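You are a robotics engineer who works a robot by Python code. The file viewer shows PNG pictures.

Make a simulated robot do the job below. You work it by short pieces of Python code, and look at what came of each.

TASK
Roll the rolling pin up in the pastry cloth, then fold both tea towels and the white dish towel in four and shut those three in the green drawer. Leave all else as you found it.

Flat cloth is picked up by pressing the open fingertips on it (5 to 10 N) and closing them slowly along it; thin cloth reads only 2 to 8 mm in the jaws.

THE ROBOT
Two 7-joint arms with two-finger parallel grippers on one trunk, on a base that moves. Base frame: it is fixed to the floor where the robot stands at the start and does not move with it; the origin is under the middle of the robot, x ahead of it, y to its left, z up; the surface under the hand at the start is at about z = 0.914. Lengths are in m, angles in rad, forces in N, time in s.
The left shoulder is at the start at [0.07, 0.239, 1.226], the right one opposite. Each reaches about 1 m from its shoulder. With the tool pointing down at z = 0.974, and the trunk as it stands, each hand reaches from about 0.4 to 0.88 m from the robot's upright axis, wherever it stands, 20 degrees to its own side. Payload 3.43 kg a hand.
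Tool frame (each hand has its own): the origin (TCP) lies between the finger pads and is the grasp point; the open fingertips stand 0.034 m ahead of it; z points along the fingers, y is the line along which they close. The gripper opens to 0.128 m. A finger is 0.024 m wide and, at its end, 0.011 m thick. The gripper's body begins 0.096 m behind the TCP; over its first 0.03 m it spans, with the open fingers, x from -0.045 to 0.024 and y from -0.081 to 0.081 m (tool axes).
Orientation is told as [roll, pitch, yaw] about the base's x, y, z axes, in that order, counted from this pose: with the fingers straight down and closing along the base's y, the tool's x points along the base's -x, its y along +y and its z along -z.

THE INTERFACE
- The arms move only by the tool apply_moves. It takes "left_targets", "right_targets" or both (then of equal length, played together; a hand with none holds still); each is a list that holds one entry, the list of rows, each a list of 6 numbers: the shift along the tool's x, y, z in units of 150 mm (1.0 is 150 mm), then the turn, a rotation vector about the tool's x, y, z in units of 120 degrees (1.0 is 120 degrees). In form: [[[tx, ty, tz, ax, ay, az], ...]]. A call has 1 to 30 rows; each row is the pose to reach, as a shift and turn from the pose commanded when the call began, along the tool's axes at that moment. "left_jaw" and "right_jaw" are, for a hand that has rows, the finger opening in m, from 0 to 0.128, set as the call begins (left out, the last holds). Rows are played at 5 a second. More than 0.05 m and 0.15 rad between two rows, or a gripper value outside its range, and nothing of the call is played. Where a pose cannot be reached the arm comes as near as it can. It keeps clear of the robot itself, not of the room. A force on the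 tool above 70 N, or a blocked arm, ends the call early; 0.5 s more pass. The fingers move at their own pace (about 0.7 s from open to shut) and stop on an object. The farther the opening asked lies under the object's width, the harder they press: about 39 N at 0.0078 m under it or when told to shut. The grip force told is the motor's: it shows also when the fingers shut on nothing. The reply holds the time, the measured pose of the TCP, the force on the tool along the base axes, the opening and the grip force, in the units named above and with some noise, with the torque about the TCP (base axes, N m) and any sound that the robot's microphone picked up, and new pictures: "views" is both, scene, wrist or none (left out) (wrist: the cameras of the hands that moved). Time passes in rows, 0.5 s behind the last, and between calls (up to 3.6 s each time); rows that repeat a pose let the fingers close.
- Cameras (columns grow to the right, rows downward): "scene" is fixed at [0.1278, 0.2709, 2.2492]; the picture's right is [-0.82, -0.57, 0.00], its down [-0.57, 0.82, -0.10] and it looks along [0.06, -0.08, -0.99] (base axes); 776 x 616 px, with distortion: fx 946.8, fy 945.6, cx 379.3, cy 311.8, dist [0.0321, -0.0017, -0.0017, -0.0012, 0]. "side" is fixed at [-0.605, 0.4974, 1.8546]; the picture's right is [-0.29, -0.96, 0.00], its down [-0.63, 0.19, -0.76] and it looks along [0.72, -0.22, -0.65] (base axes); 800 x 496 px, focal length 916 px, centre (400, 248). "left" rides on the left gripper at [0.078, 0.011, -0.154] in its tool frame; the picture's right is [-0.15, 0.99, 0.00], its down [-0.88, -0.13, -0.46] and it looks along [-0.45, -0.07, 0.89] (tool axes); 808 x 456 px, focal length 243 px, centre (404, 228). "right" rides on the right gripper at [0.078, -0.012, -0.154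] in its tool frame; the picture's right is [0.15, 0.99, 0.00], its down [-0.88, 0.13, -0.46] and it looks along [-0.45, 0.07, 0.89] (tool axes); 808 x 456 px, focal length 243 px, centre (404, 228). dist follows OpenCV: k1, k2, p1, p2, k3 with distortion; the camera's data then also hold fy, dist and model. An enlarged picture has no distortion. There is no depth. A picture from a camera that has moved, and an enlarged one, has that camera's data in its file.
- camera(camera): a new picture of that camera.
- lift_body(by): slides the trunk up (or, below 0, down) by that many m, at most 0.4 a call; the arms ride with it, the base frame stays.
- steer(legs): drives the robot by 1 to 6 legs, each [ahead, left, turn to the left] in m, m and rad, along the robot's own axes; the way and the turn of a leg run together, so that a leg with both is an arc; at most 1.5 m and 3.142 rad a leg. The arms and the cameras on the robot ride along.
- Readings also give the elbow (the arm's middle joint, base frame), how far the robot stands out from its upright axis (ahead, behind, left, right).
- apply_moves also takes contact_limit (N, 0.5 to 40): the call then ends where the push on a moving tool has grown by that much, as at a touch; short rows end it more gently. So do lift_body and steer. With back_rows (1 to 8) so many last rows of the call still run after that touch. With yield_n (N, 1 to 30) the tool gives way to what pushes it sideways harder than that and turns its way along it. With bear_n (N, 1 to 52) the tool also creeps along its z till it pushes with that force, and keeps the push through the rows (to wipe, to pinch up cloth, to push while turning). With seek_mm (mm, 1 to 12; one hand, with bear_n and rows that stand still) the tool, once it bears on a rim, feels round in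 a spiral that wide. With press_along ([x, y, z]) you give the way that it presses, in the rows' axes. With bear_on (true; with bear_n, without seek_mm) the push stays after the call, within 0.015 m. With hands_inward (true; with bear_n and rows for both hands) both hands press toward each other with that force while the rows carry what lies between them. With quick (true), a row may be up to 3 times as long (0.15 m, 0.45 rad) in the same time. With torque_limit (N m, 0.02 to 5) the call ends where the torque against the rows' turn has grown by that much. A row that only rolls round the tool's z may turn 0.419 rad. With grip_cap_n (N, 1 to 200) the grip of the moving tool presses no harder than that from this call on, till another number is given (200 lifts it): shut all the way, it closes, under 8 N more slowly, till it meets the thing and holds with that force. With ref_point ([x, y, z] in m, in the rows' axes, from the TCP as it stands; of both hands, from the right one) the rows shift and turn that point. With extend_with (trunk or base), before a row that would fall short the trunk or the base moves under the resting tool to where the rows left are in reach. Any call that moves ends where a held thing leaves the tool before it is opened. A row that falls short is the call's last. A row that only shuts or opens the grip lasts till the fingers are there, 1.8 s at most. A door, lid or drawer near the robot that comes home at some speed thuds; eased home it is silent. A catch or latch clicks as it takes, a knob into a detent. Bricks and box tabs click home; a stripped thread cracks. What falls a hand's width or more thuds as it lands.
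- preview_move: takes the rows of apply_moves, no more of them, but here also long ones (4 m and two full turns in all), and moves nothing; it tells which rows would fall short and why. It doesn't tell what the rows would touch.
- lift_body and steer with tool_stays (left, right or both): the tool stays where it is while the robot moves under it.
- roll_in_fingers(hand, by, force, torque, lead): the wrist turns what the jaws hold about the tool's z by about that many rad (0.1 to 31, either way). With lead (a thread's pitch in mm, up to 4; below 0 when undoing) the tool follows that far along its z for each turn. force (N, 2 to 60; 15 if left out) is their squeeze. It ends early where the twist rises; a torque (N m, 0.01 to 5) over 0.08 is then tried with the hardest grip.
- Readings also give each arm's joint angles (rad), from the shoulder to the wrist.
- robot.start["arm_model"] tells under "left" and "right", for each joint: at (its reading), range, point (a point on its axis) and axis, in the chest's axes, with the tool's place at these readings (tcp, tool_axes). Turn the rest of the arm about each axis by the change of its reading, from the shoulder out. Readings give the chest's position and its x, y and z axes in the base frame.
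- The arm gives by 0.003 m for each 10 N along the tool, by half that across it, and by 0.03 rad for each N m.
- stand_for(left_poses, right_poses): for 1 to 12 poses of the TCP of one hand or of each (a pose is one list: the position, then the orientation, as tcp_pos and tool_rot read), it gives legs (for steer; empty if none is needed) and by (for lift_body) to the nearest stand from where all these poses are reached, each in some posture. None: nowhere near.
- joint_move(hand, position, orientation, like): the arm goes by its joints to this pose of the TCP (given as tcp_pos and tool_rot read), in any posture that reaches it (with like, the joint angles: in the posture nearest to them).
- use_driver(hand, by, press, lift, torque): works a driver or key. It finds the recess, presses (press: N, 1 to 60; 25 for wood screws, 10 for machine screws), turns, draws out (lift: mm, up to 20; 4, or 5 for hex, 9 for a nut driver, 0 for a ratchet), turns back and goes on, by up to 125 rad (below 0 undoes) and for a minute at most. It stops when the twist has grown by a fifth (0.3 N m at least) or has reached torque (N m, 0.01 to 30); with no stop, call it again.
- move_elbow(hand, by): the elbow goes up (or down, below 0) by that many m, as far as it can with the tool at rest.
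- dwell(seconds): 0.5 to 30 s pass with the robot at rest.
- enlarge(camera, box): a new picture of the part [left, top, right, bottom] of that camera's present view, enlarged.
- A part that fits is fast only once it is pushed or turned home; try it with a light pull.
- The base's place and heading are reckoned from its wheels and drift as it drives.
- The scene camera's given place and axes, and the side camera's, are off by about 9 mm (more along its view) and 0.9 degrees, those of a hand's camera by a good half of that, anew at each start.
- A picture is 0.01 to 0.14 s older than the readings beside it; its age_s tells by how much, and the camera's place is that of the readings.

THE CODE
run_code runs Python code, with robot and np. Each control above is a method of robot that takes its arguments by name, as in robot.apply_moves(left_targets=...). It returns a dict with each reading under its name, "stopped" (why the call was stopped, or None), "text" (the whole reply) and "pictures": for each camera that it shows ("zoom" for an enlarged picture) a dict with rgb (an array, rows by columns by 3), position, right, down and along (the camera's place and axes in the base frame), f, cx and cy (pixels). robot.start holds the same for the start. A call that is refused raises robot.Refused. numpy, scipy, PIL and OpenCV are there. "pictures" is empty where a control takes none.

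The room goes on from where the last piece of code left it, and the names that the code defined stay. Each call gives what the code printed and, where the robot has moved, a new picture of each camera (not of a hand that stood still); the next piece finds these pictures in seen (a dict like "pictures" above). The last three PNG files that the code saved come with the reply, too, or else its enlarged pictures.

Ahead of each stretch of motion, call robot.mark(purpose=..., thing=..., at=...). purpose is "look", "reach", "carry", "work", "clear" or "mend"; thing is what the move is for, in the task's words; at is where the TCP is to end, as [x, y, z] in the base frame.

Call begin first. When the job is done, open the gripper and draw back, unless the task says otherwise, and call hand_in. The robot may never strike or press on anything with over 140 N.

Request:
begin()

```text
The code runs in /workdir/runs/start0.
time_s: 0.0
left_tcp_pos: [0.4917, 0.2401, 0.7033]
left_tool_rot: [-0.002, 0.002, 0.0]
left_ft_force: [0.0, 0.0, 0.0]
left_moment: [0.0, 0.0, 0.0]
left_width: 0.128
left_finger_force: 0.1
left_joint angles: [0.211, 0.262, -0.264, 1.892, 0.337, -2.011, 0.363]
left_elbow: [0.188, 0.342, 0.826]
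right_tcp_pos: [0.5603, 0.0963, 1.1837]
right_tool_rot: [0.0, 0.002, 0.0]
right_ft_force: [0.0, 0.0, 0.0]
right_moment: [0.0, 0.0, 0.0]
right_width: 0.128
right_finger_force: 0.1
right_joint angles: [1.915, 0.052, -1.513, 1.44, -1.239, 1.686, -1.726]
right_elbow: [0.474, -0.2291, 1.373]
trunk travel left (down, up): [-0.706, 0.234]
robot x, y, heading: [0.0018, -0.0012, -0.003]
stands out: [0.61, 0.3, 0.41, 0.31]
chest position: [0.0046, 0.0012, 1.2254]
chest axes: [[1.0, 0.0, -0.0037], [0.0, 1.0, -0.0009], [0.0037, 0.0009, 1.0]]
at 0 s; pictures: scene, right, left, side
```

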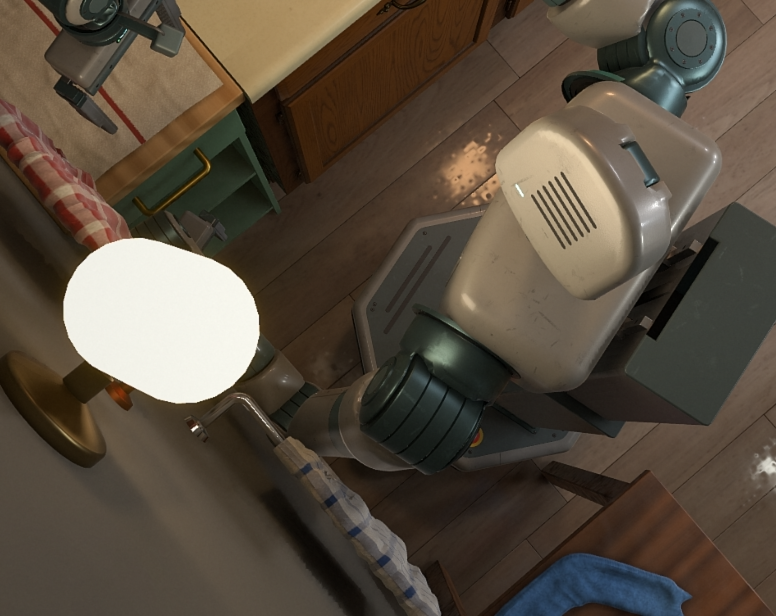

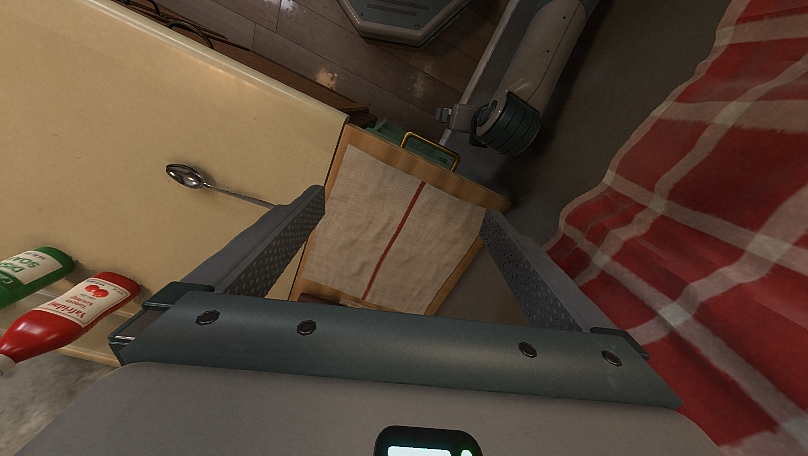

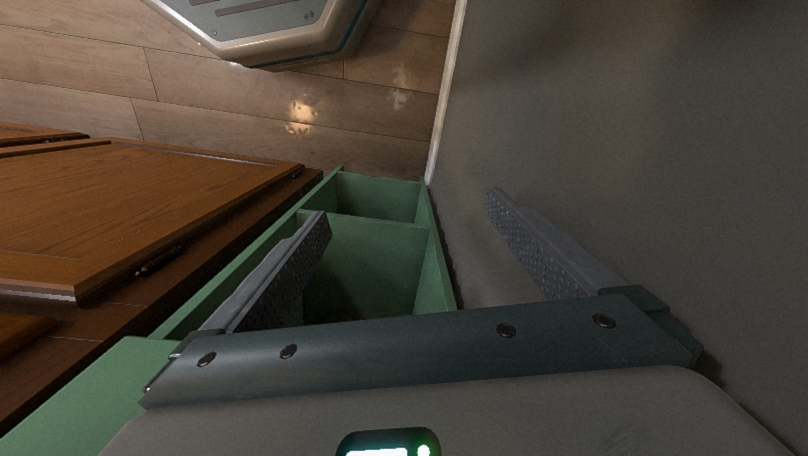

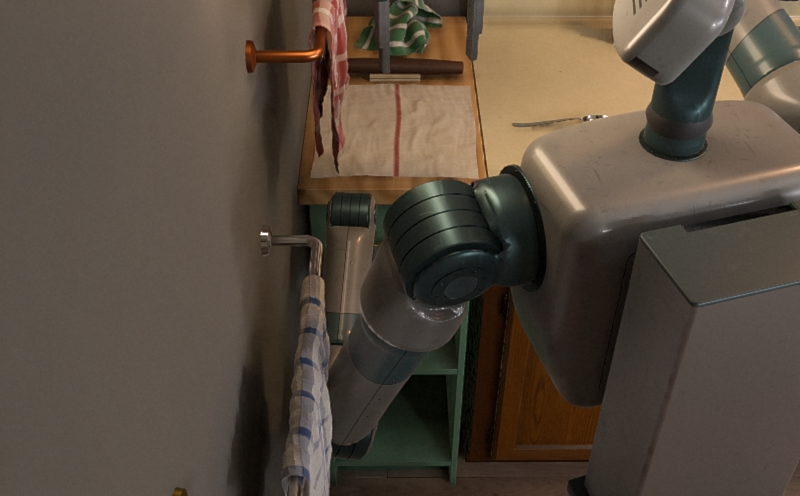

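```python
import json, os
from PIL import Image
print(robot.start.keys())
print({k:v for k,v in robot.start.items() if k not in('pictures',)})
for k,p in robot.start['pictures'].items():
    print(k,{a:b for a,b in p.items() if a!='rgb'})
r=robot.enlarge(camera='side',box=[280,0,520,210])
Image.fromarray(r['pictures']['zoom']['rgb']).save('a.png')
r=robot.enlarge(camera='scene',box=[0,0,320,280])
Image.fromarray(r['pictures']['zoom']['rgb']).save('b.png')
r=robot.enlarge(camera='scene',box=[240,380,776,616])
Image.fromarray(r['pictures']['zoom']['rgb']).save('c.png')
```

```text
dict_keys(['stopped', 'text', 'time_s', 'left_tcp_pos', 'left_tool_rot', 'left_ft_force', 'left_moment', 'left_width', 'left_finger_force', 'left_joint angles', 'left_elbow', 'right_tcp_pos', 'right_tool_rot', 'right_ft_force', 'right_moment', 'right_width', 'right_finger_force', 'right_joint angles', 'right_elbow', 'trunk travel left (down, up)', 'robot x, y, heading', 'stands out', 'chest position', 'chest axes', 'pictures', 'arm_model'])
{'stopped': None, 'text': 'time_s: 0.0\nleft_tcp_pos: [0.4917, 0.2401, 0.7033]\nleft_tool_rot: [-0.002, 0.002, 0.0]\nleft_ft_force: [0.0, 0.0, 0.0]\nleft_moment: [0.0, 0.0, 0.0]\nleft_width: 0.128\nleft_finger_force: 0.1\nleft_joint angles: [0.211, 0.262, -0.264, 1.892, 0.337, -2.011, 0.363]\nleft_elbow: [0.188, 0.342, 0.826]\nright_tcp_pos: [0.5603, 0.0963, 1.1837]\nright_tool_rot: [0.0, 0.002, 0.0]\nright_ft_force: [0.0, 0.0, 0.0]\nright_moment: [0.0, 0.0, 0.0]\nright_width: 0.128\nright_finger_force: 0.1\nright_joint angles: [1.915, 0.052, -1.513, 1.44, -1.239, 1.686, -1.726]\nright_elbow: [0.474, -0.2291, 1.373]\ntrunk travel left (down, up): [-0.706, 0.234]\nrobot x, y, heading: [0.0018, -0.0012, -0.003]\nstands out: [0.61, 0.3, 0.41, 0.31]\nchest position: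 [0.0046, 0.0012, 1.2254]\nchest axes: [[1.0, 0.0, -0.0037], [0.0, 1.0, -0.0009], [0.0037, 0.0009, 1.0]]', 'time_s': 0.0, 'left_tcp_pos': [0.4917, 0.2401, 0.7033], 'left_tool_rot': [-0.002, 0.002, 0.0], 'left_ft_force': [0.0, 0.0, 0.0], 'left_moment': [0.0, 0.0, 0.0], 'left_width': 0.128, 'left_finger_force': 0.1, 'left_joint angles': [0.211, 0.262, -0.264, 1.892, 0.337, -2.011, 0.363], 'left_elbow': [0.188, 0.342, 0.826], 'right_tcp_pos': [0.5603, 0.0963, 1.1837], 'right_tool_rot': [0.0, 0.002, 0.0], 'right_ft_force': [0.0, 0.0, 0.0], 'right_moment': [0.0, 0.0, 0.0], 'right_width': 0.128, 'right_finger_force': 0.1, 'right_joint angles': [1.915, 0.052, -1.513, 1.44, -1.239, 1.686, -1.726], 'right_elbow': [0.474, -0.2291, 1.373], 'trunk travel left (down, up)': [-0.706, 0.234], 'robot x, y, heading': [0.0018, -0.0012, -0.003], 'stands out': [0.61, 0.3, 0.41, 0.31], 'chest position': [0.0046, 0.0012, 1.2254], 'chest axes': [[1.0, 0.0, -0.0037], [0.0, 1.0, -0.0009], [0.0037, 0.0009, 1.0]], 'arm_model': {'left': {'at': [0.21084, 0.26197, -0.26442, 1.89246, 0.33632, -2.0101, 0.36303], 'range': [[-1.15192, 2.96706], [-0.40143, 2.56563], [-2.56563, 2.56563], [0.03491, 2.51327], [-2.86234, 2.86234], [-2.00713, 2.00713], [-3.00197, 3.00197]], 'point': [[0.0654, 0.1621, 0.0008], [0.0654, 0.2383, 0.0008], [0.0919, 0.2717, -0.1204], [0.1848, 0.3414, -0.3988], [0.2919, 0.3122, -0.3802], [0.4849, 0.2385, -0.2817], [0.4853, 0.2386, -0.3367]], 'axis': [[0.0, -1.0, -0.0009], [0.9771, -0.0002, 0.213], [-0.2057, -0.2599, 0.9435], [-0.202, -0.932, -0.3008], [-0.8434, 0.3217, -0.4304], [-0.355, -0.9349, -0.0031], [-0.0063, -0.0009, 1.0]], 'slides': [False, False, False, False, False, False, False], 'tcp': [0.4864, 0.2387, -0.5177], 'tool_axes': [[-1.0, -0.0001, -0.0063], [-0.0001, 1.0, 0.0009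], [0.0063, 0.0009, -1.0]]}, 'right': {'at': [1.91515, 0.05271, -1.5125, 1.43955, -1.23988, 1.68581, -1.72543], 'range': [[-1.15192, 2.96706], [-0.40143, 2.56563], [-2.56563, 2.56563], [0.03491, 2.51327], [-2.86234, 2.86234], [-2.00713, 2.00713], [-3.00197, 3.00197]], 'point': [[0.0654, -0.1644, 0.0005], [0.0654, -0.2406, 0.0004], [0.1861, -0.2474, 0.0441], [0.4685, -0.2307, 0.1487], [0.5152, -0.131, 0.172], [0.55, 0.0936, 0.1989], [0.5504, 0.0937, 0.1439]], 'axis': [[0.0, -1.0, -0.0009], [0.341, 0.0009, -0.9401], [0.9387, -0.053, 0.3405], [-0.3433, -0.059, 0.9374], [0.1522, 0.9813, 0.1175], [-0.9881, 0.1539, -0.0055], [0.0059, 0.0018, -1.0]], 'slides': [False, False, False, False, False, False, False], 'tcp': [0.5514, 0.094, -0.0371], 'tool_axes': [[-1.0, -0.0002, -0.0059], [-0.0002, 1.0, 0.0018], [0.0059, 0.0018, -1.0]]}}}
scene {'position': array([0.1278, 0.2709, 2.2492]), 'right': array([-0.8214, -0.5703,  0.    ]), 'down': array([-0.5674,  0.8173, -0.1007]), 'along': array([ 0.0574, -0.0827, -0.9949]), 'f': 946.8, 'cx': 379.3, 'cy': 311.8, 'fy': 945.6, 'dist': array([ 0.0321, -0.0017, -0.0017, -0.0012,  0.    ]), 'model': 'radial', 'age_s': 0.04}
right {'position': array([0.483 , 0.0841, 1.3381]), 'right': array([-1.467e-01,  9.892e-01,  9.000e-04]), 'down': array([0.8809, 0.1303, 0.4549]), 'along': array([ 0.4499,  0.0676, -0.8905]), 'f': 242.7, 'cx': 404.0, 'cy': 228.0, 'age_s': 0.032}
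left {'position': array([0.4154, 0.2519, 0.8575]), 'right': array([ 1.461e-01,  9.892e-01, -3.000e-04]), 'down': array([ 0.8809, -0.1299,  0.4552]), 'along': array([ 0.4503, -0.0668, -0.8904]), 'f': 242.7, 'cx': 404.0, 'cy': 228.0, 'age_s': 0.041}
side {'position': array([-0.605 ,  0.4974,  1.8546]), 'right': array([-0.294 , -0.9558,  0.    ]), 'down': array([-0.6259,  0.1925, -0.7558]), 'along': array([ 0.7224, -0.2222, -0.6548]), 'f': 915.7, 'cx': 400.0, 'cy': 248.0, 'age_s': 0.031}
at 0 s; pictures: a.png, b.png, c.png
```

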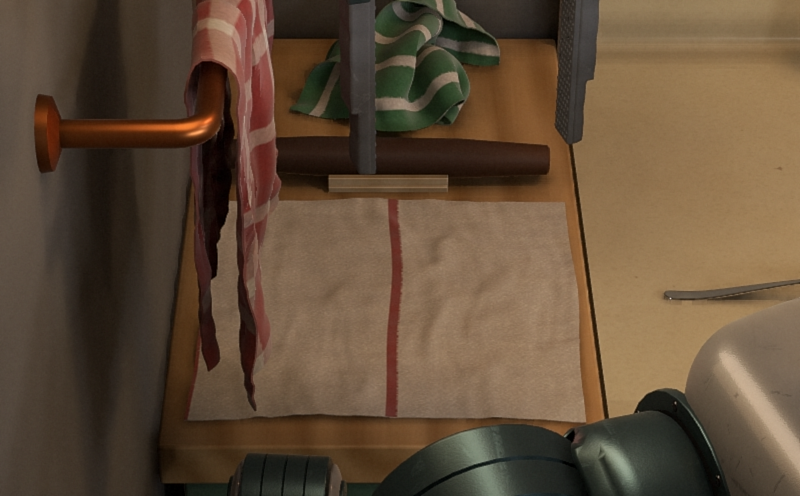

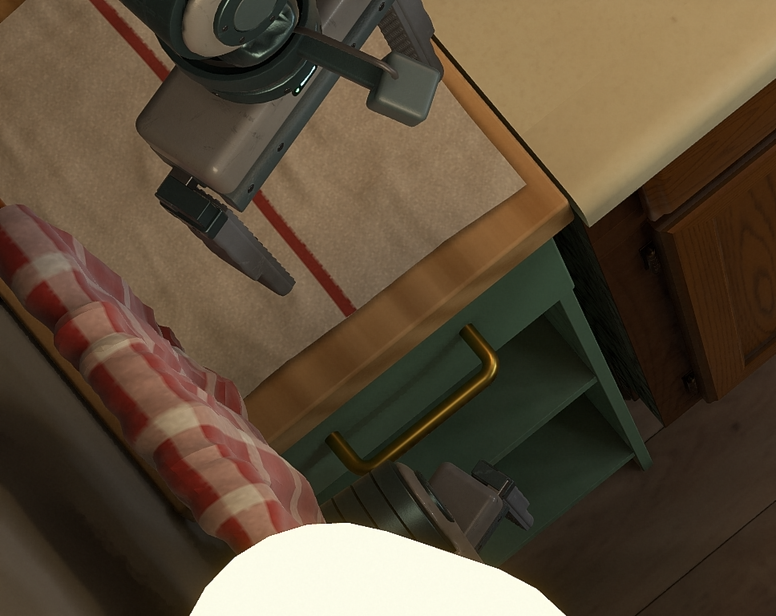

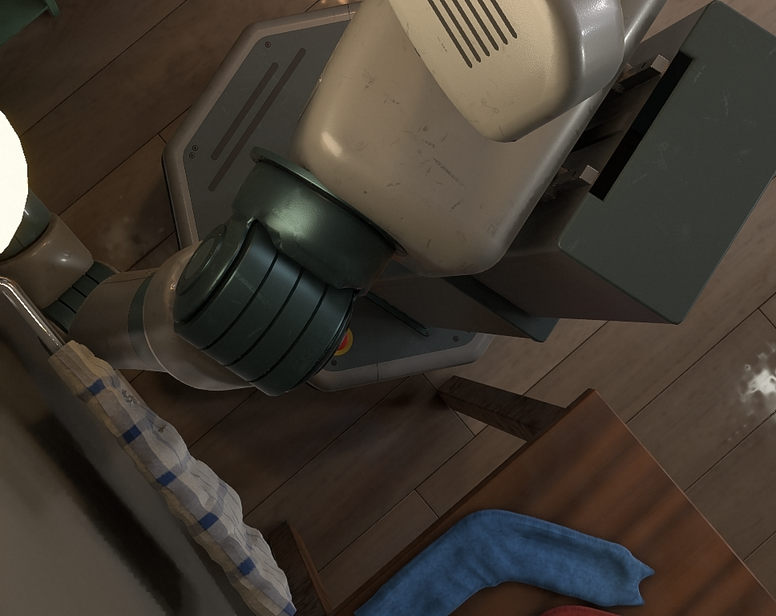

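```python
import cv2
from scipy.spatial.transform import Rotation as Rot
np.set_printoptions(precision=4,suppress=True)
def ray(p,u,v):
    if 'dist' in p and p.get('dist') is not None:
        K=np.array([[p['f'],0,p['cx']],[0,p.get('fy',p['f']),p['cy']],[0,0,1]])
        x,y=cv2.undistortPoints(np.array([[[u,v]]],float),K,np.array(p['dist'],float))[0,0]
    else:
        x=(u-p['cx'])/p['f'];y=(v-p['cy'])/p.get('fy',p['f'])
    d=np.array(p['along'])+x*np.array(p['right'])+y*np.array(p['down'])
    return np.array(p['position'],float),d/np.linalg.norm(d)
def hit(p,u,v,val=0.914,ax=2):
    o,d=ray(p,u,v);return o+d*(val-o[ax])/d[ax]
def proj(p,X):
    X=np.array(X,float)-np.array(p['position']);z=X@np.array(p['along']);x=X@np.array(p['right'])/z;y=X@np.array(p['down'])/z
    if 'dist' in p and p.get('dist') is not None:
        k1,k2,p1,p2,k3=p['dist'];r2=x*x+y*y;c=1+k1*r2+k2*r2**2+k3*r2**3
        x,y=x*c+2*p1*x*y+p2*(r2+2*x*x),y*c+p1*(r2+2*y*y)+2*p2*x*y
    return np.array([p['cx']+p['f']*x,p['cy']+p.get('fy',p['f'])*y])
def tri(*obs):
    A=np.zeros((3,3));b=np.zeros(3);rs=[]
    for p,u,v in obs:
        o,d=ray(p,u,v);M=np.eye(3)-np.outer(d,d);A+=M;b+=M@o;rs.append((o,M))
    X=np.linalg.solve(A,b);return X,[round(float(np.linalg.norm(M@(X-o))),4) for o,M in rs]
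def save(p,name,scale=1,gain=1.0,box=None):
    a=p['rgb']
    if box is not None:a=a[box[1]:box[3],box[0]:box[2]]
    a=np.clip(255*(a/255.)**(1/gain),0,255).astype(np.uint8)
    im=Image.fromarray(a)
    if scale!=1: im=im.resize((int(im.width*scale),int(im.height*scale)),Image.LANCZOS)
    im.save(name)
def zoom(cam,box,name,gain=1.0):
    z=robot.enlarge(camera=cam,box=box)['pictures']['zoom'];save(z,name,gain=gain);return z
S0=robot.start['pictures']
sc,sd,rc,lc=S0['scene'],S0['side'],S0['right'],S0['left']
print('cloth near right', tri((sc,217,84),(sd,477,177),(rc,349,145)))
print('red line near', tri((sc,145,141),(sd,398,176),(rc,424,182)))
for n,(u,v) in dict(nr=(477,177),nl=(311,177),fr=(470,85),fl=(330,85),cnr=(487,190),cnl=(298,190),cfr=(467,16),pinR=(463,68),greenA=(365,46),greenB=(442,25)).items(): print(n,hit(sd,u,v))
for n,(u,v) in dict(nr=(349,145),nl=(486,209),fr=(303,277),fl=(424,314),cnr=(346,124),cnl=(511,201),spoon=(185,176),spoon2=(272,206),soap=(45,262),ket=(120,290)).items(): print('rc',n,hit(rc,u,v))
print('wall base',hit(lc,428,183,0),hit(lc,460,0,0))
print('rail1 flange',tri((sd,251,56),(sc,120,394)))
print('rail2 flange',tri((sd,265,241),(sc,195,428)))
print('handle', tri((sc,205,169),(rc,405,133)),tri((sc,148,213),(rc,459,155)))
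za=zoom('side',[200,180,460,496],'a.png',1.3)
zb=zoom('right',[270,90,540,330],'b.png',1.3)
zc=zoom('side',[300,0,480,100],'c.png',1.3)
```

```text
cloth near right (array([0.5656, 0.0101, 0.9256]), [0.0215, 0.0103, 0.0121])
red line near (array([0.6061, 0.139 , 0.9242]), [0.0162, 0.0101, 0.0083])
nr [ 0.5723 -0.0035  0.914 ]
nl [0.6563 0.2699 0.914 ]
fr [ 0.8618 -0.0984  0.914 ]
fl [0.9431 0.1658 0.914 ]
cnr [ 0.5327 -0.0066  0.914 ]
cnl [0.6267 0.2991 0.914 ]
cfr [ 1.1399 -0.1947  0.914 ]
pinR [ 0.9283 -0.1079  0.914 ]
greenA [1.0749 0.0578 0.914 ]
greenB [ 1.1161 -0.1279  0.914 ]
rc nr [0.5567 0.0026 0.914 ]
rc nl [0.6348 0.2635 0.914 ]
rc fr [ 0.8486 -0.0846  0.914 ]
rc fl [0.9192 0.1977 0.914 ]
rc cnr [ 0.525  -0.0037  0.914 ]
rc cnl [0.6125 0.3047 0.914 ]
rc spoon [ 0.6518 -0.2817  0.914 ]
rc spoon2 [ 0.6876 -0.1353  0.914 ]
rc soap [ 0.8877 -0.6213  0.914 ]
rc ket [ 0.9461 -0.4939  0.914 ]
wall base [0.6805 0.3004 0.    ] [0.1919 0.4363 0.    ]
rail1 flange (array([0.3365, 0.3935, 1.3387]), [0.0081, 0.0081])
rail2 flange (array([0.2936, 0.4091, 1.1007]), [0.0084, 0.0084])
handle (array([0.5419, 0.1095, 0.8343]), [0.0183, 0.0183]) (array([0.5732, 0.2209, 0.8191]), [0.0158, 0.0158])
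at 0 s; pictures: a.png, b.png, c.png
```

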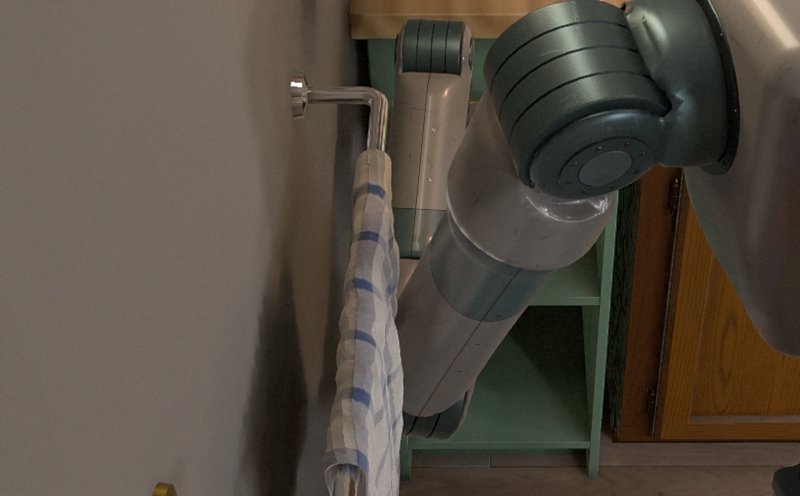

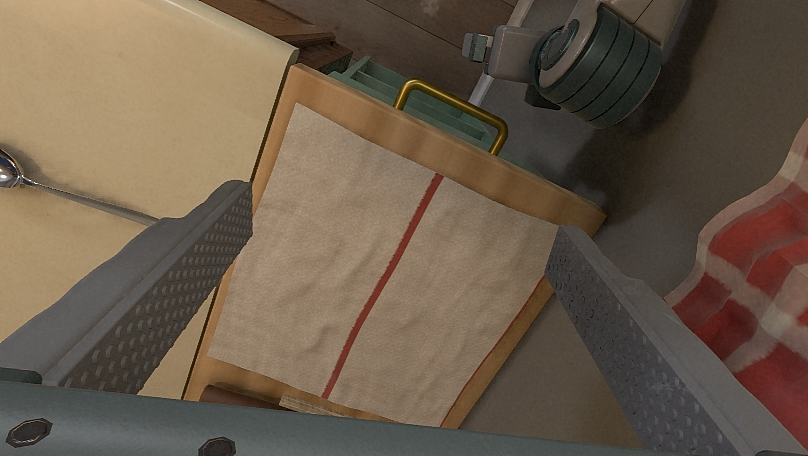

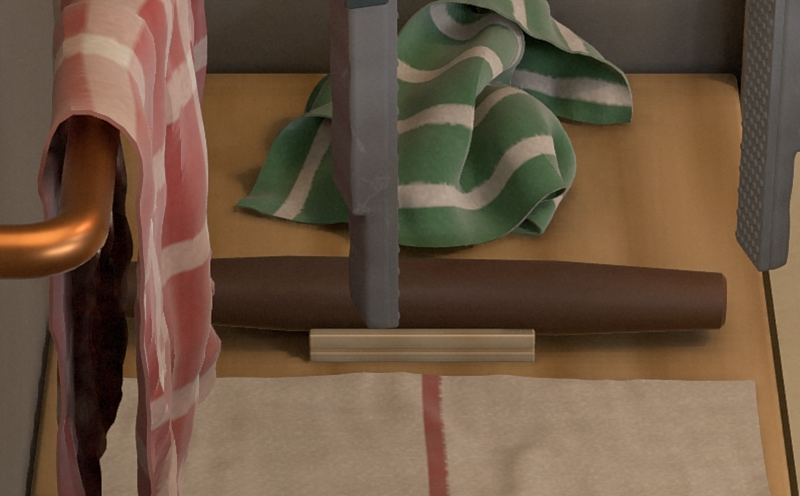

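```python
TH=-0.2985
E1=np.array([np.cos(TH),np.sin(TH),0]);E2=np.array([-np.sin(TH),np.cos(TH),0]);E3=np.array([0,0,1.])
RM=np.stack([E1,E2,E3],1)
def W(u,v=None,z=None):
    if v is None: u,v,z=u
    return RM@np.array([u,v,z],float)
def U(X): return RM.T@np.array(X,float)
print('table corner', [U(hit(sc,647,470,z)) for z in (0.45,0.6,0.75)], 'leg foot',U(hit(sc,545,470,0)))
print('base pts',[U(hit(sc,u,v,0.2)) for u,v in [(353,310),(412,218),(485,207),(362,370),(470,472),(578,445)]])
print('cab feet',U(hit(sc,280,212,0)),U(hit(sd,453,483,0)),U(hit(lc,340,168,0)),U(hit(lc,424,180,0)))
print('counter edge', [U(hit(rc,u,v)) for u,v in [(346,118),(200,57),(70,0)]], [U(hit(sc,u,v)) for u,v in [(252,100),(378,2)]])
print('counter back', [U(hit(rc,u,v)) for u,v in [(110,345),(0,305)]],[U(hit(sd,u,v)) for u,v in [(500,26),(600,26)]])
print('lamp', [U(hit(sc,50,408,0.485,1)) ])
def hitU(p,u,v,val,ax):
    o,d=ray(p,u,v);o=U(o);d=U(d);return o+d*(val-o[ax])/d[ax]
print('lamp base',hitU(sc,50,408,0.48,1))
print('rail1',hitU(sd,322,50,1.335,2),hitU(sc,5,115,1.345,2), hitU(sc,110,240,1.345,2))
print('rail2',hitU(sd,317,245,1.10,2),hitU(sd,314,277,1.11,2),hitU(sd,292,473,1.11,2),hitU(sc,285,447,1.11,2),hitU(sc,425,605,1.11,2))
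print('red corners',[hitU(sd,u,v,vv,1) for u,v,vv in [(339,174,0.38),(319,155,0.42)]])
r=robot.preview_move(left_targets=[[[0.3,-0.8,0,0,0,0],[0.3,-0.8,-2,0,0,0]]]);print(r)
print(robot.stand_for(right_poses=[list(W(0.89,0.31,0.935))+[0,0,TH+np.pi/2],list(W(0.55,0.31,0.95))+[0,0,TH+np.pi/2]]))
print(robot.stand_for(left_poses=[list(W(0.89,0.31,0.935))+[0,0,TH+np.pi/2],list(W(0.55,0.31,0.95))+[0,0,TH+np.pi/2]]))
print([m for m in dir(robot) if not m.startswith('_')])
za=zoom('right',[540,0,808,456],'a.png',1.3)
zb=zoom('right',[0,0,360,400],'b.png',1.3)
zc=zoom('scene',[260,420,460,616],'c.png',1.5)
```

```text
table corner [array([-0.3592, -0.0263,  0.45  ]), array([-0.3257,  0.0006,  0.6   ]), array([-0.2922,  0.0275,  0.75  ])] leg foot [-0.3126  0.0808  0.    ]
base pts [array([0.244, 0.211, 0.2  ]), array([ 0.3243, -0.016 ,  0.2   ]), array([ 0.2444, -0.1574,  0.2   ]), array([0.129 , 0.2761, 0.2   ]), array([-0.1854,  0.2288,  0.2   ]), array([-0.2835,  0.0109,  0.2   ])]
cab feet [0.5596 0.1948 0.    ] [ 0.5598  0.1711 -0.    ] [0.5558 0.1702 0.    ] [0.5534 0.4708 0.    ]
counter edge [array([0.4945, 0.148 , 0.914 ]), array([ 0.5091, -0.0687,  0.914 ]), array([ 0.5168, -0.2294,  0.914 ])] [array([0.5045, 0.1676, 0.914 ]), array([ 0.5075, -0.0663,  0.914 ])]
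counter back [array([ 1.2695, -0.2262,  0.914 ]), array([ 1.2212, -0.4488,  0.914 ])] [array([1.0997, 0.0798, 0.914 ]), array([ 1.0997, -0.138 ,  0.914 ])]
lamp [array([0.2737, 0.5917, 1.1601])]
lamp base [0.1862 0.48   1.5721]
rail1 [0.2244 0.3877 1.335 ] [0.4904 0.4075 1.345 ] [0.3293 0.4012 1.345 ]
rail2 [0.1522 0.4024 1.1   ] [0.0819 0.4006 1.11  ] [-0.1975  0.402   1.11  ] [0.0749 0.4138 1.11  ] [-0.1718  0.3965  1.11  ]
red corners [array([0.276, 0.38 , 1.12 ]), array([0.4134, 0.42  , 1.0547])]
{'stopped': None, 'text': 'every row is in reach', 'every row is in reach': '', 'pictures': {}}
{'stopped': None, 'text': 'legs: [[0.225, 0.075, 0.0], [0.0, 0.0, 0.262]]\nby: 0.0', 'legs': [[0.225, 0.075, 0.0], [0.0, 0.0, 0.262]], 'by': 0.0, 'pictures': {}}
{'stopped': None, 'text': 'legs: [[0.15, -0.15, 0.0], [0.0, 0.0, -0.524]]\nby: 0.0', 'legs': [[0.15, -0.15, 0.0], [0.0, 0.0, -0.524]], 'by': 0.0, 'pictures': {}}
['Refused', 'start']
at 0 s; pictures: scene, side, a.png, b.png, c.png
```

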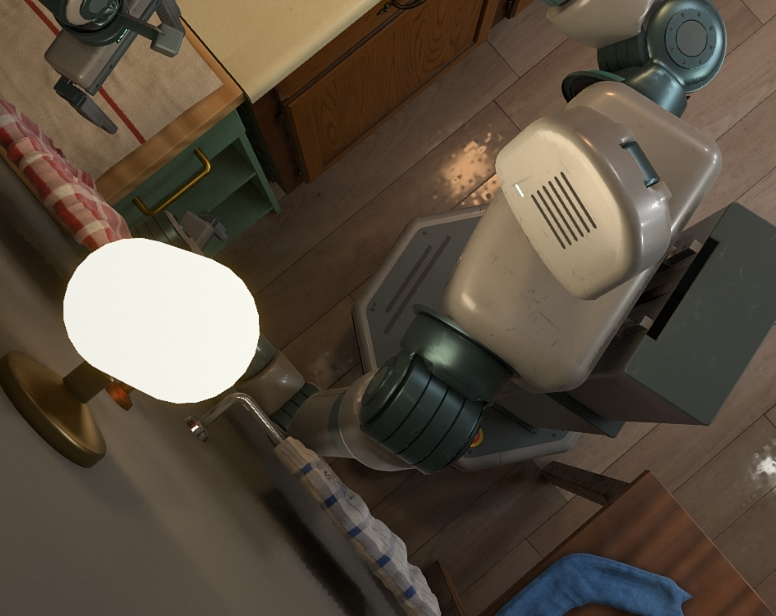

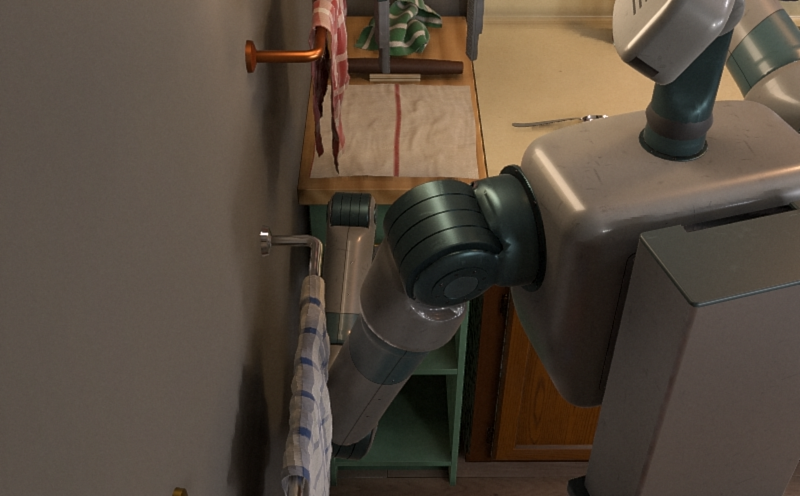

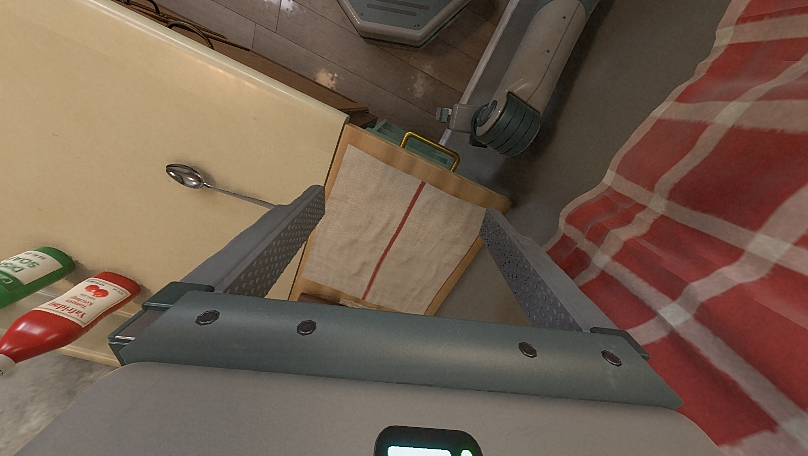

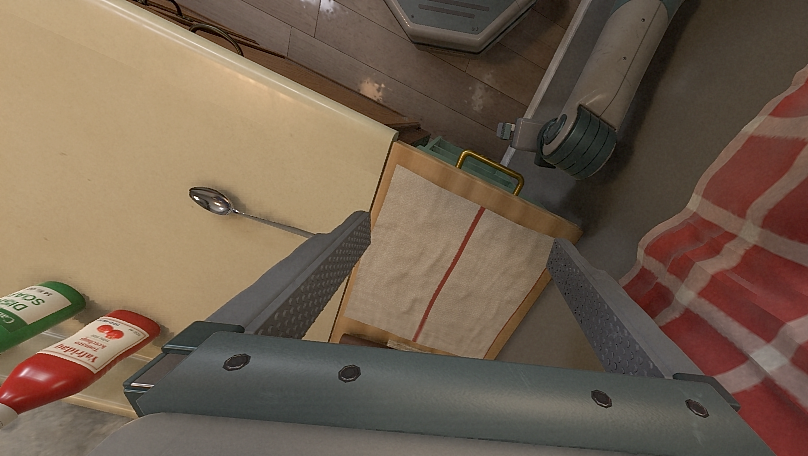

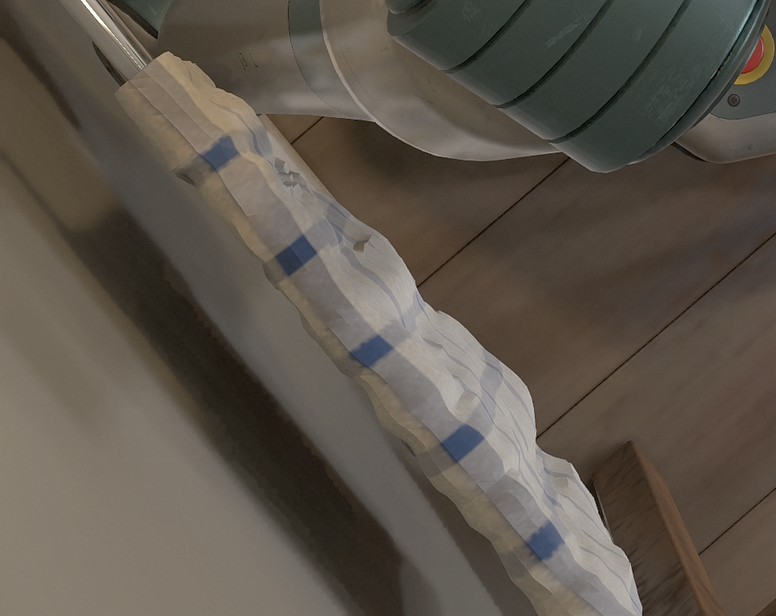

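```python
AM=robot.start['arm_model']
R0=np.diag([-1.,1,-1])
def rpy2R(r): return Rot.from_euler('xyz',r).as_matrix()@R0
def R2rpy(R): return Rot.from_matrix(R@R0).as_euler('xyz')
def fk(h,q,pts=False):
    m=AM[h];R=np.eye(3);t=np.zeros(3);P=[];Ax=[]
    for i in range(7):
        a=np.array(m['axis'][i]);a/=np.linalg.norm(a);p=np.array(m['point'][i])
        P.append(R@p+t);Ax.append(R@a)
        Ri=Rot.from_rotvec(a*(q[i]-m['at'][i])).as_matrix()
        t=R@(p-Ri@p)+t;R=R@Ri
    tcp=R@np.array(m['tcp'])+t;Rt=R@np.array(m['tool_axes']).T
    return (tcp,Rt,np.array(P),np.array(Ax)) if pts else (tcp,Rt)
for h in AM:
    P=np.array(AM[h]['point']);print(h,np.linalg.norm(P[3]-P[1]),np.linalg.norm(P[5]-P[3]),np.linalg.norm(np.array(AM[h]['tcp'])-P[5]))
    for q4 in (0.04,0.3,0.6,1.0,2.0,2.5):
        q=list(AM[h]['at']);q[3]=q4;_,_,P,_=fk(h,q,True);print(q4,round(np.linalg.norm(P[5]-P[1]),3),end='; ')
    print()
from scipy.optimize import least_squares
def chest(u,v,hd,z=1.2254):
    return W(u,v,z),Rot.from_euler('z',TH+hd).as_matrix()
def ik(h,pos,R,ch,q0,elb=None,w=0.02):
    c,Rc=ch;pl=Rc.T@(pos-c);Rl=Rc.T@R;rg=np.array(AM[h]['range'])
    q0=np.clip(q0,rg[:,0]+1e-3,rg[:,1]-1e-3)
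    def f(q):
        t,Rt,P,_=fk(h,q,True)
        e=[(t-pl)*10,Rot.from_matrix(Rt@Rl.T).as_rotvec()*3,w*(q-q0)]
        if elb is not None:e.append(0.2*(Rc@P[3]+c-elb))
        return np.concatenate(e)
    s=least_squares(f,q0,bounds=(rg[:,0],rg[:,1]))
    t,Rt,P,_=fk(h,s.x,True)
    return s.x,np.linalg.norm(t-pl),np.linalg.norm(Rot.from_matrix(Rt@Rl.T).as_rotvec()),np.array([U(Rc@p+c) for p in P])
def RR(yaw=0,pitch=0,roll=0):
    "room-axes orientation: yaw about z first (tool down), then tilt: pitch>0 points fingers to +u, roll>0 points fingers to +v"
    return RM@Rot.from_euler('x',roll).as_matrix()@Rot.from_euler('y',-pitch).as_matrix()@Rot.from_euler('z',yaw).as_matrix()@R0
print(U(RR(0,0.5,0)[:,2]),U(RR(0,0,0.5)[:,2]),U(RR(np.pi/2)[:,0]))
qL=np.array(AM['right']['at'])*np.array([1,1,-1,1,-1,1,-1])
for q0 in ([1.915,0.052,1.513,1.44,1.239,1.686,1.726],[1.915,0.052,-1.513,1.44,-1.239,1.686,-1.726],AM['left']['at']):
    t,Rt,P,_=fk('left',q0,True);print(t,P[3],Rt[:,2])
```

```text
left 0.429611603660795 0.33817278128199496 0.23600485164504567
0.04 0.766; 0.3 0.766; 0.6 0.751; 1.0 0.704; 2.0 0.475; 2.5 0.315; 
right 0.4296283393818429 0.3381313058561718 0.23600449148268343
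0.04 0.766; 0.3 0.766; 0.6 0.751; 1.0 0.704; 2.0 0.475; 2.5 0.315; 
[ 0.4794  0.     -0.8776] [-0.      0.4794 -0.8776] [-0. -1.  0.]
[ 0.5159  0.6173 -0.0495] [0.4654 0.293  0.1481] [ 0.0067 -0.034  -0.9994]
[ 0.5509 -0.0965 -0.0374] [0.4685 0.228  0.1492] [ 0.0051  0.0007 -1.    ]
[ 0.4864  0.2387 -0.5177] [ 0.1848  0.3414 -0.3988] [ 0.0063  0.0009 -1.    ]
at 0 s; pictures: none, as the robot has not moved
```

```python
qLup=np.array([1.915,0.3,-1.513,1.44,-1.239,1.686,-1.726])
qLdn=np.array(AM['left']['at'])
def family(h,pos,R,ch,seeds):
    c,Rc=ch;S=c+Rc@np.array(AM[h]['point'][1]);Wr=pos-R[:,2]*0.236
    d=Wr-S;L=np.linalg.norm(d);n=d/L
    if L>0.766: return 'far %.3f'%L
    a=(0.4296**2-0.338**2+L*L)/(2*L);r=np.sqrt(max(0.4296**2-a*a,0))
    dn=-E3+n*n[2];dn/=np.linalg.norm(dn);out=np.cross(n,dn)*(1 if h=='left' else -1)
    res=[]
    for s in range(0,181,30):
        e=S+a*n+r*(np.cos(np.radians(s))*dn+np.sin(np.radians(s))*out)
        best=None
        for q0 in seeds:
            q,ep,er,P=ik(h,pos,R,ch,q0,e,w=0.002)
            if ep<0.003 and er<0.02 and np.linalg.norm(W(P[3])-e)<0.05: best=(s,P[3].round(2).tolist(),q.round(2).tolist());break
        if best:res.append(best)
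    return res
for st in [(0.17,-0.28,0,1.2254),(0.17,-0.22,0,1.40)]:
    print('stand',st)
    for tg,R in [((0.89,0.31,0.94),RR(np.pi/2,0.2)),((0.63,0.31,0.94),RR(np.pi/2,0)),((0.545,0.31,0.95),RR(np.pi/2,0)),((0.545,0.31,0.95),RR(-np.pi/2,0))]:
        f=family('left',W(tg),R,chest(*st),[qLdn,qLup,np.array([0.8,1,-1,1.5,1,-1.5,0])])
        print(tg)
        for x in (f if not isinstance(f,str) else [f]):print('   ',x)
```

```text
stand (0.17, -0.28, 0, 1.2254)
(0.89, 0.31, 0.94)
    (0, [0.57, 0.15, 1.04], [0.99, 0.45, 0.28, 1.0, 0.11, -1.88, 1.09])
    (30, [0.54, 0.22, 1.06], [0.98, 0.67, -0.19, 1.0, 0.62, -1.78, 1.35])
    (60, [0.51, 0.27, 1.12], [1.11, 0.86, -0.75, 1.0, 1.08, -1.58, 1.53])
    (90, [0.51, 0.29, 1.19], [1.43, 0.96, -1.47, 1.0, 1.51, -1.31, 1.61])
    (120, [0.52, 0.28, 1.27], [1.78, 0.9, -2.23, 1.0, 1.97, -1.04, 1.56])
    (150, [0.54, 0.26, 1.3], [1.9, 0.81, -2.57, 1.0, 2.25, -0.92, 1.47])
(0.63, 0.31, 0.94)
    (60, [0.31, 0.35, 1.06], [0.26, 1.13, 0.04, 1.8, 1.2, -1.96, 1.78])
    (90, [0.3, 0.38, 1.19], [0.77, 1.46, -0.84, 1.8, 1.48, -1.53, 1.88])
(0.545, 0.31, 0.95)
    (60, [0.24, 0.35, 1.05], [-0.16, 1.12, 0.47, 2.01, 1.27, -2.01, 1.8])
    (90, [0.22, 0.39, 1.2], [-1.07, 1.43, 1.01, 2.01, 1.49, -1.55, 1.89])
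    (120, [0.25, 0.37, 1.35], [0.08, 1.89, -0.52, 2.01, -1.44, 1.06, -1.26])
    (150, [0.34, 0.31, 1.46], [-0.32, 2.23, -0.51, 2.01, -1.1, 0.6, -1.45])
    (180, [0.45, 0.21, 1.5], [-0.61, 2.56, -0.66, 2.01, -0.03, 0.31, -2.39])
(0.545, 0.31, 0.95)
    (60, [0.24, 0.35, 1.05], [-0.16, 1.12, 0.47, 2.01, 1.27, -2.01, -1.34])
    (90, [0.22, 0.39, 1.2], [-1.06, 1.43, 1.01, 2.01, 1.49, -1.55, -1.25])
    (120, [0.25, 0.37, 1.35], [0.08, 1.89, -0.51, 2.01, 1.7, -1.06, -1.26])
    (150, [0.34, 0.31, 1.46], [-0.32, 2.23, -0.51, 2.01, 2.04, -0.6, -1.45])
    (180, [0.44, 0.23, 1.5], [-0.57, 2.51, -0.63, 2.01, 2.86, -0.32, -2.16])
stand (0.17, -0.22, 0, 1.4)
(0.89, 0.31, 0.94)
    (0, [0.54, 0.16, 1.14], [0.77, 0.32, 0.31, 0.95, 0.09, -1.59, 1.13])
    (30, [0.51, 0.23, 1.15], [0.75, 0.53, -0.16, 0.95, 0.53, -1.51, 1.38])
    (60, [0.51, 0.28, 1.2], [0.86, 0.72, -0.69, 0.95, 0.95, -1.34, 1.58])
    (90, [0.52, 0.31, 1.27], [1.1, 0.83, -1.34, 0.95, 1.36, -1.1, 1.69])
    (120, [0.55, 0.31, 1.33], [1.4, 0.8, -2.03, 0.95, 1.81, -0.84, 1.68])
    (150, [0.58, 0.28, 1.38], [1.58, 0.68, -2.57, 0.95, 2.32, -0.64, 1.52])
(0.63, 0.31, 0.94)
    (30, [0.32, 0.26, 1.06], [0.14, 0.59, 0.23, 1.77, 0.59, -2.01, 1.48])
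    (60, [0.3, 0.35, 1.14], [0.1, 0.9, -0.08, 1.77, 0.92, -1.74, 1.78])
    (90, [0.32, 0.42, 1.26], [0.38, 1.23, -0.71, 1.77, 1.2, -1.35, 1.99])
    (120, [0.38, 0.42, 1.38], [1.56, 1.28, -2.22, 1.77, 1.42, -0.93, 2.11])
(0.545, 0.31, 0.95)
    (60, [0.21, 0.35, 1.13], [-0.2, 0.87, 0.21, 1.99, 0.92, -1.8, 1.77])
    (90, [0.24, 0.42, 1.26], [-0.24, 1.25, -0.11, 1.99, 1.14, -1.39, 2.01])
    (120, [0.31, 0.44, 1.39], [1.7, 1.46, -2.37, 1.99, 1.27, -0.96, 2.19])
(0.545, 0.31, 0.95)
    (60, [0.21, 0.35, 1.13], [-0.2, 0.87, 0.21, 1.99, 0.92, -1.8, -1.37])
    (90, [0.24, 0.42, 1.26], [-0.24, 1.25, -0.11, 1.99, 1.14, -1.39, -1.13])
    (120, [0.31, 0.44, 1.39], [1.7, 1.46, -2.38, 1.99, 1.27, -0.96, -0.95])
at 0 s; pictures: none, as the robot has not moved
```

```python
from scipy.spatial.transform import Slerp
ST={'r':robot.start}; LOG=[]; PICS=[]
def upd(r):
    if 'left_tcp_pos' in r or 'right_tcp_pos' in r:
        d=dict(ST['r']);d.update(r);ST['r']=d
    for k,p in r.get('pictures',{}).items():
        if k in('left','right'): PICS.append((k,p,pose(k)))
    return r
def pose(h):
    r=ST['r'];return np.array(r[h+'_tcp_pos'],float),rpy2R(r[h+'_tool_rot'])
def show(hs=('left','right')):
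    r=ST['r']
    if r.get('stopped'):print('STOPPED',r['stopped'])
    for h in hs:
        p,R=pose(h)
        print(h,'tcp',U(p),'z-ax',U(R[:,2]).round(3),'y-ax',U(R[:,1]).round(3),'F',U(r[h+'_ft_force']).round(1),'w',r[h+'_width'],'grip',r[h+'_finger_force'],'elb',U(r[h+'_elbow']).round(3),'q',r[h+'_joint angles'])
    x,y,hd=r['robot x, y, heading'];print('base',U([x,y,0])[:2],round(hd-TH,3),'chest z',r['chest position'][2],'t',r['time_s'])
    for l in r['text'].split('\n'):
        if not any(l.startswith(k) for k in('time_s','left_','right_','trunk tr','robot x','stands out','chest ')):print('  >',l)
def dense(start,wps,rad=0.04,n=40):
    "rounded polyline through room-frame waypoints [(uvz,R)], fine samples with waypoint parameter"
    P=[start[0]]+[W(w[0]) for w in wps];Rs=[start[1]]
    for w in wps:Rs.append(Rs[-1] if w[1] is None else w[1])
    sl=Slerp(range(len(Rs)),Rot.from_matrix(np.array(Rs)))
    ts=np.linspace(0,len(wps),n*len(wps)+1);P=np.array(P)
    lin=lambda t:np.array([np.interp(t,range(len(P)),P[:,k]) for k in range(3)])
    X=np.array([lin(t) for t in ts])
    for i in range(1,len(P)-1):
        l0=np.linalg.norm(P[i]-P[i-1]);l1=np.linalg.norm(P[i+1]-P[i])
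        if min(l0,l1)<1e-4 or rad<=0:continue
        a=min(0.5,rad/l0);b=min(0.5,rad/l1);A=lin(i-a);B=lin(i+b)
        for j,t in enumerate(ts):
            if i-a<t<i+b:
                s=0.5*(t-i+a)/a if t<i else 0.5+0.5*(t-i)/b
                X[j]=(1-s)**2*A+2*s*(1-s)*P[i]+s*s*B
    return X,sl(ts)
def plan(paths,step=0.04,astep=0.12,rad=0.04,starts=None,nmin=1,ease=True):
    D={h:dense((starts or {}).get(h) or pose(h),w,rad) for h,w in paths.items()}
    N=max(len(X) for X,_ in D.values())
    for h,(X,Rs) in D.items(): assert len(X)==N,'same number of waypoints please'
    c=np.zeros(N-1)
    for X,Rs in D.values():
        c=np.maximum(c,np.maximum(np.linalg.norm(np.diff(X,axis=0),axis=1)/step,(Rs[1:]*Rs[:-1].inv()).magnitude()/astep))
    s=np.concatenate([[0],np.cumsum(c+1e-9)]);n=max(nmin,int(np.ceil(s[-1]+(1.0 if ease and s[-1]>2 else 0))))
    w=np.ones(n)
    if ease and n>3:w[0]=w[-1]=0.5
    g=np.cumsum(w)/w.sum()*s[-1];out={}
    for h,(X,Rs) in D.items():
        Xi=np.array([np.interp(g,s,X[:,k]) for k in range(3)]).T;Ri=Slerp(s,Rs)(np.clip(g,0,s[-1])).as_matrix()
        out[h]=list(zip(Xi,Ri))
    return out
def torows(st,seq):
    p0,Ro=st
    return [[round(float(x),5) for x in np.concatenate([Ro.T@(p-p0)/0.15,Rot.from_matrix(Ro.T@R).as_rotvec()/np.radians(120)])] for p,R in seq]
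CMD={}
def play(seqs,jaw=None,starts=None,hold=0,preview=False,**kw):
    st={h:(starts or {}).get(h) or pose(h) for h in seqs}
    seqs={h:list(s)+[s[-1]]*hold for h,s in seqs.items()}
    n=len(next(iter(seqs.values())));r=None
    if preview:
        k=max(1,int(np.ceil(n/30)));idx=list(range(n-1,-1,-k))[::-1]
        return robot.preview_move(**{h+'_targets':[torows(st[h],[s[i] for i in idx])] for h,s in seqs.items()})['text']
    nch=int(np.ceil(n/30));sz=int(np.ceil(n/nch))
    for i in range(0,n,sz):
        a={h+'_targets':[torows(st[h],s[i:i+sz])] for h,s in seqs.items()}
        if i==0 and jaw: a.update({h+'_jaw':float(j) for h,j in jaw.items()})
        k=dict(kw)
        if i+sz<n:k.pop('views',None)
        r=upd(robot.apply_moves(**a,**k))
        st={h:s[min(i+sz,n)-1] for h,s in seqs.items()}
        if r['stopped']:
            for h in seqs:CMD.pop(h,None)
            return r
    CMD.update(st);return r
def go(left=None,right=None,lj=None,rj=None,step=0.04,astep=0.12,rad=0.04,cmd=False,nmin=1,ease=True,**kw):
    paths={h:w for h,w in(('left',left),('right',right)) if w is not None}
    starts={h:CMD[h] for h in paths if h in CMD} if cmd else None
    jaw={h:j for h,j in(('left',lj),('right',rj)) if j is not None}
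    return play(plan(paths,step,astep,rad,starts,nmin,ease),jaw,starts,**kw)
def mark(purpose,thing,at): robot.mark(purpose=purpose,thing=thing,at=[round(float(x),3) for x in W(at)])
def base():
    x,y,hd=ST['r']['robot x, y, heading'];b=U([x,y,0]);return b[0],b[1],hd-TH
def rf(x,y,z,b=None):
    "robot-frame point to room"
    u,v,h=b or base();return np.array([u+x*np.cos(h)-y*np.sin(h),v+x*np.sin(h)+y*np.cos(h),z])
print('door corner',U(tri((sc,308,181),(sd,497,460))[0]), 'door top',U(hit(sc,284,103,0.72)))
hd=base()[2]
Lw=[(rf(0.38,0.18,0.62),RR(hd,0.12))];Rw=[(rf(0.64,-0.04,1.10),RR(hd+0.82))]
print(rf(0.64,-0.04,1.10),rf(0.64,-0.04,1.10,(0.19,-0.10,0.75)))
print(go(left=Lw,right=Rw,preview=True))
```

```text
door corner [0.5535 0.0888 0.1   ] door top [0.5351 0.1103 0.72  ]
[0.626  0.1475 1.1   ] [0.6855 0.307  1.1   ]
every row is in reach
at 0 s; pictures: scene, side
```

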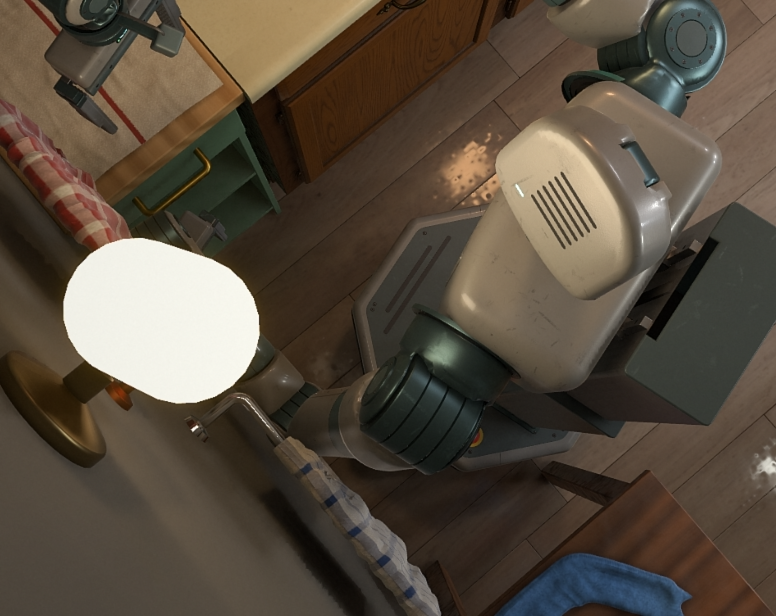

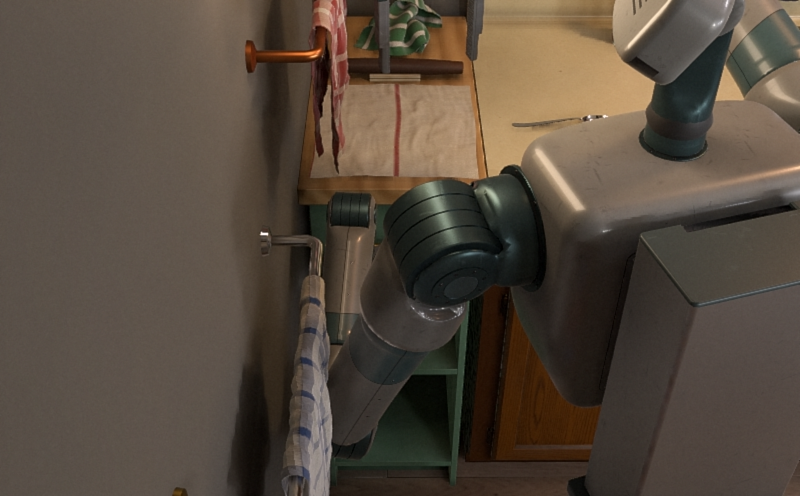

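```python
def leg(tgt,b=None):
    u,v,h=b or base();du,dv,th=tgt[0]-u,tgt[1]-v,tgt[2]-h
    a=h+th/2;k=1/np.sinc(th/2/np.pi)
    return [round(float(k*(du*np.cos(a)+dv*np.sin(a))),4),round(float(k*(-du*np.sin(a)+dv*np.cos(a))),4),round(float(th),4)]
def drive(*tg,**kw):
    b=base();legs=[]
    for t in tg:legs.append(leg(t,b));b=t
    r=upd(robot.steer(legs=legs,**kw));CMD.clear();return r
mark('reach','rolling pin',U(pose('right')[0]))
r=drive((0.19,-0.10,0.75),tool_stays='both');show()
```

```text
left tcp [0.3962 0.3724 0.704 ] z-ax [-0.001 -0.002 -1.   ] y-ax [-0.291  0.957 -0.002] F [-0.9  0.1 -0.3] w 0.128 grip 0.0 elb [0.084 0.296 0.832] q [0.237, 0.311, -0.433, 1.929, 0.415, -1.988, 0.101]
right tcp [0.5028 0.2545 1.1837] z-ax [ 0.003 -0.001 -1.   ] y-ax [-0.292  0.956 -0.002] F [-0.7  0.2 -0.4] w 0.128 grip 0.0 elb [ 0.722 -0.003  1.398] q [1.983, 0.208, -1.518, 1.82, -1.152, 1.602, -1.059]
base [ 0.184  -0.0981] 0.744 chest z 1.2255 t 4.9
at 5 s; pictures: scene, right, left, side
```

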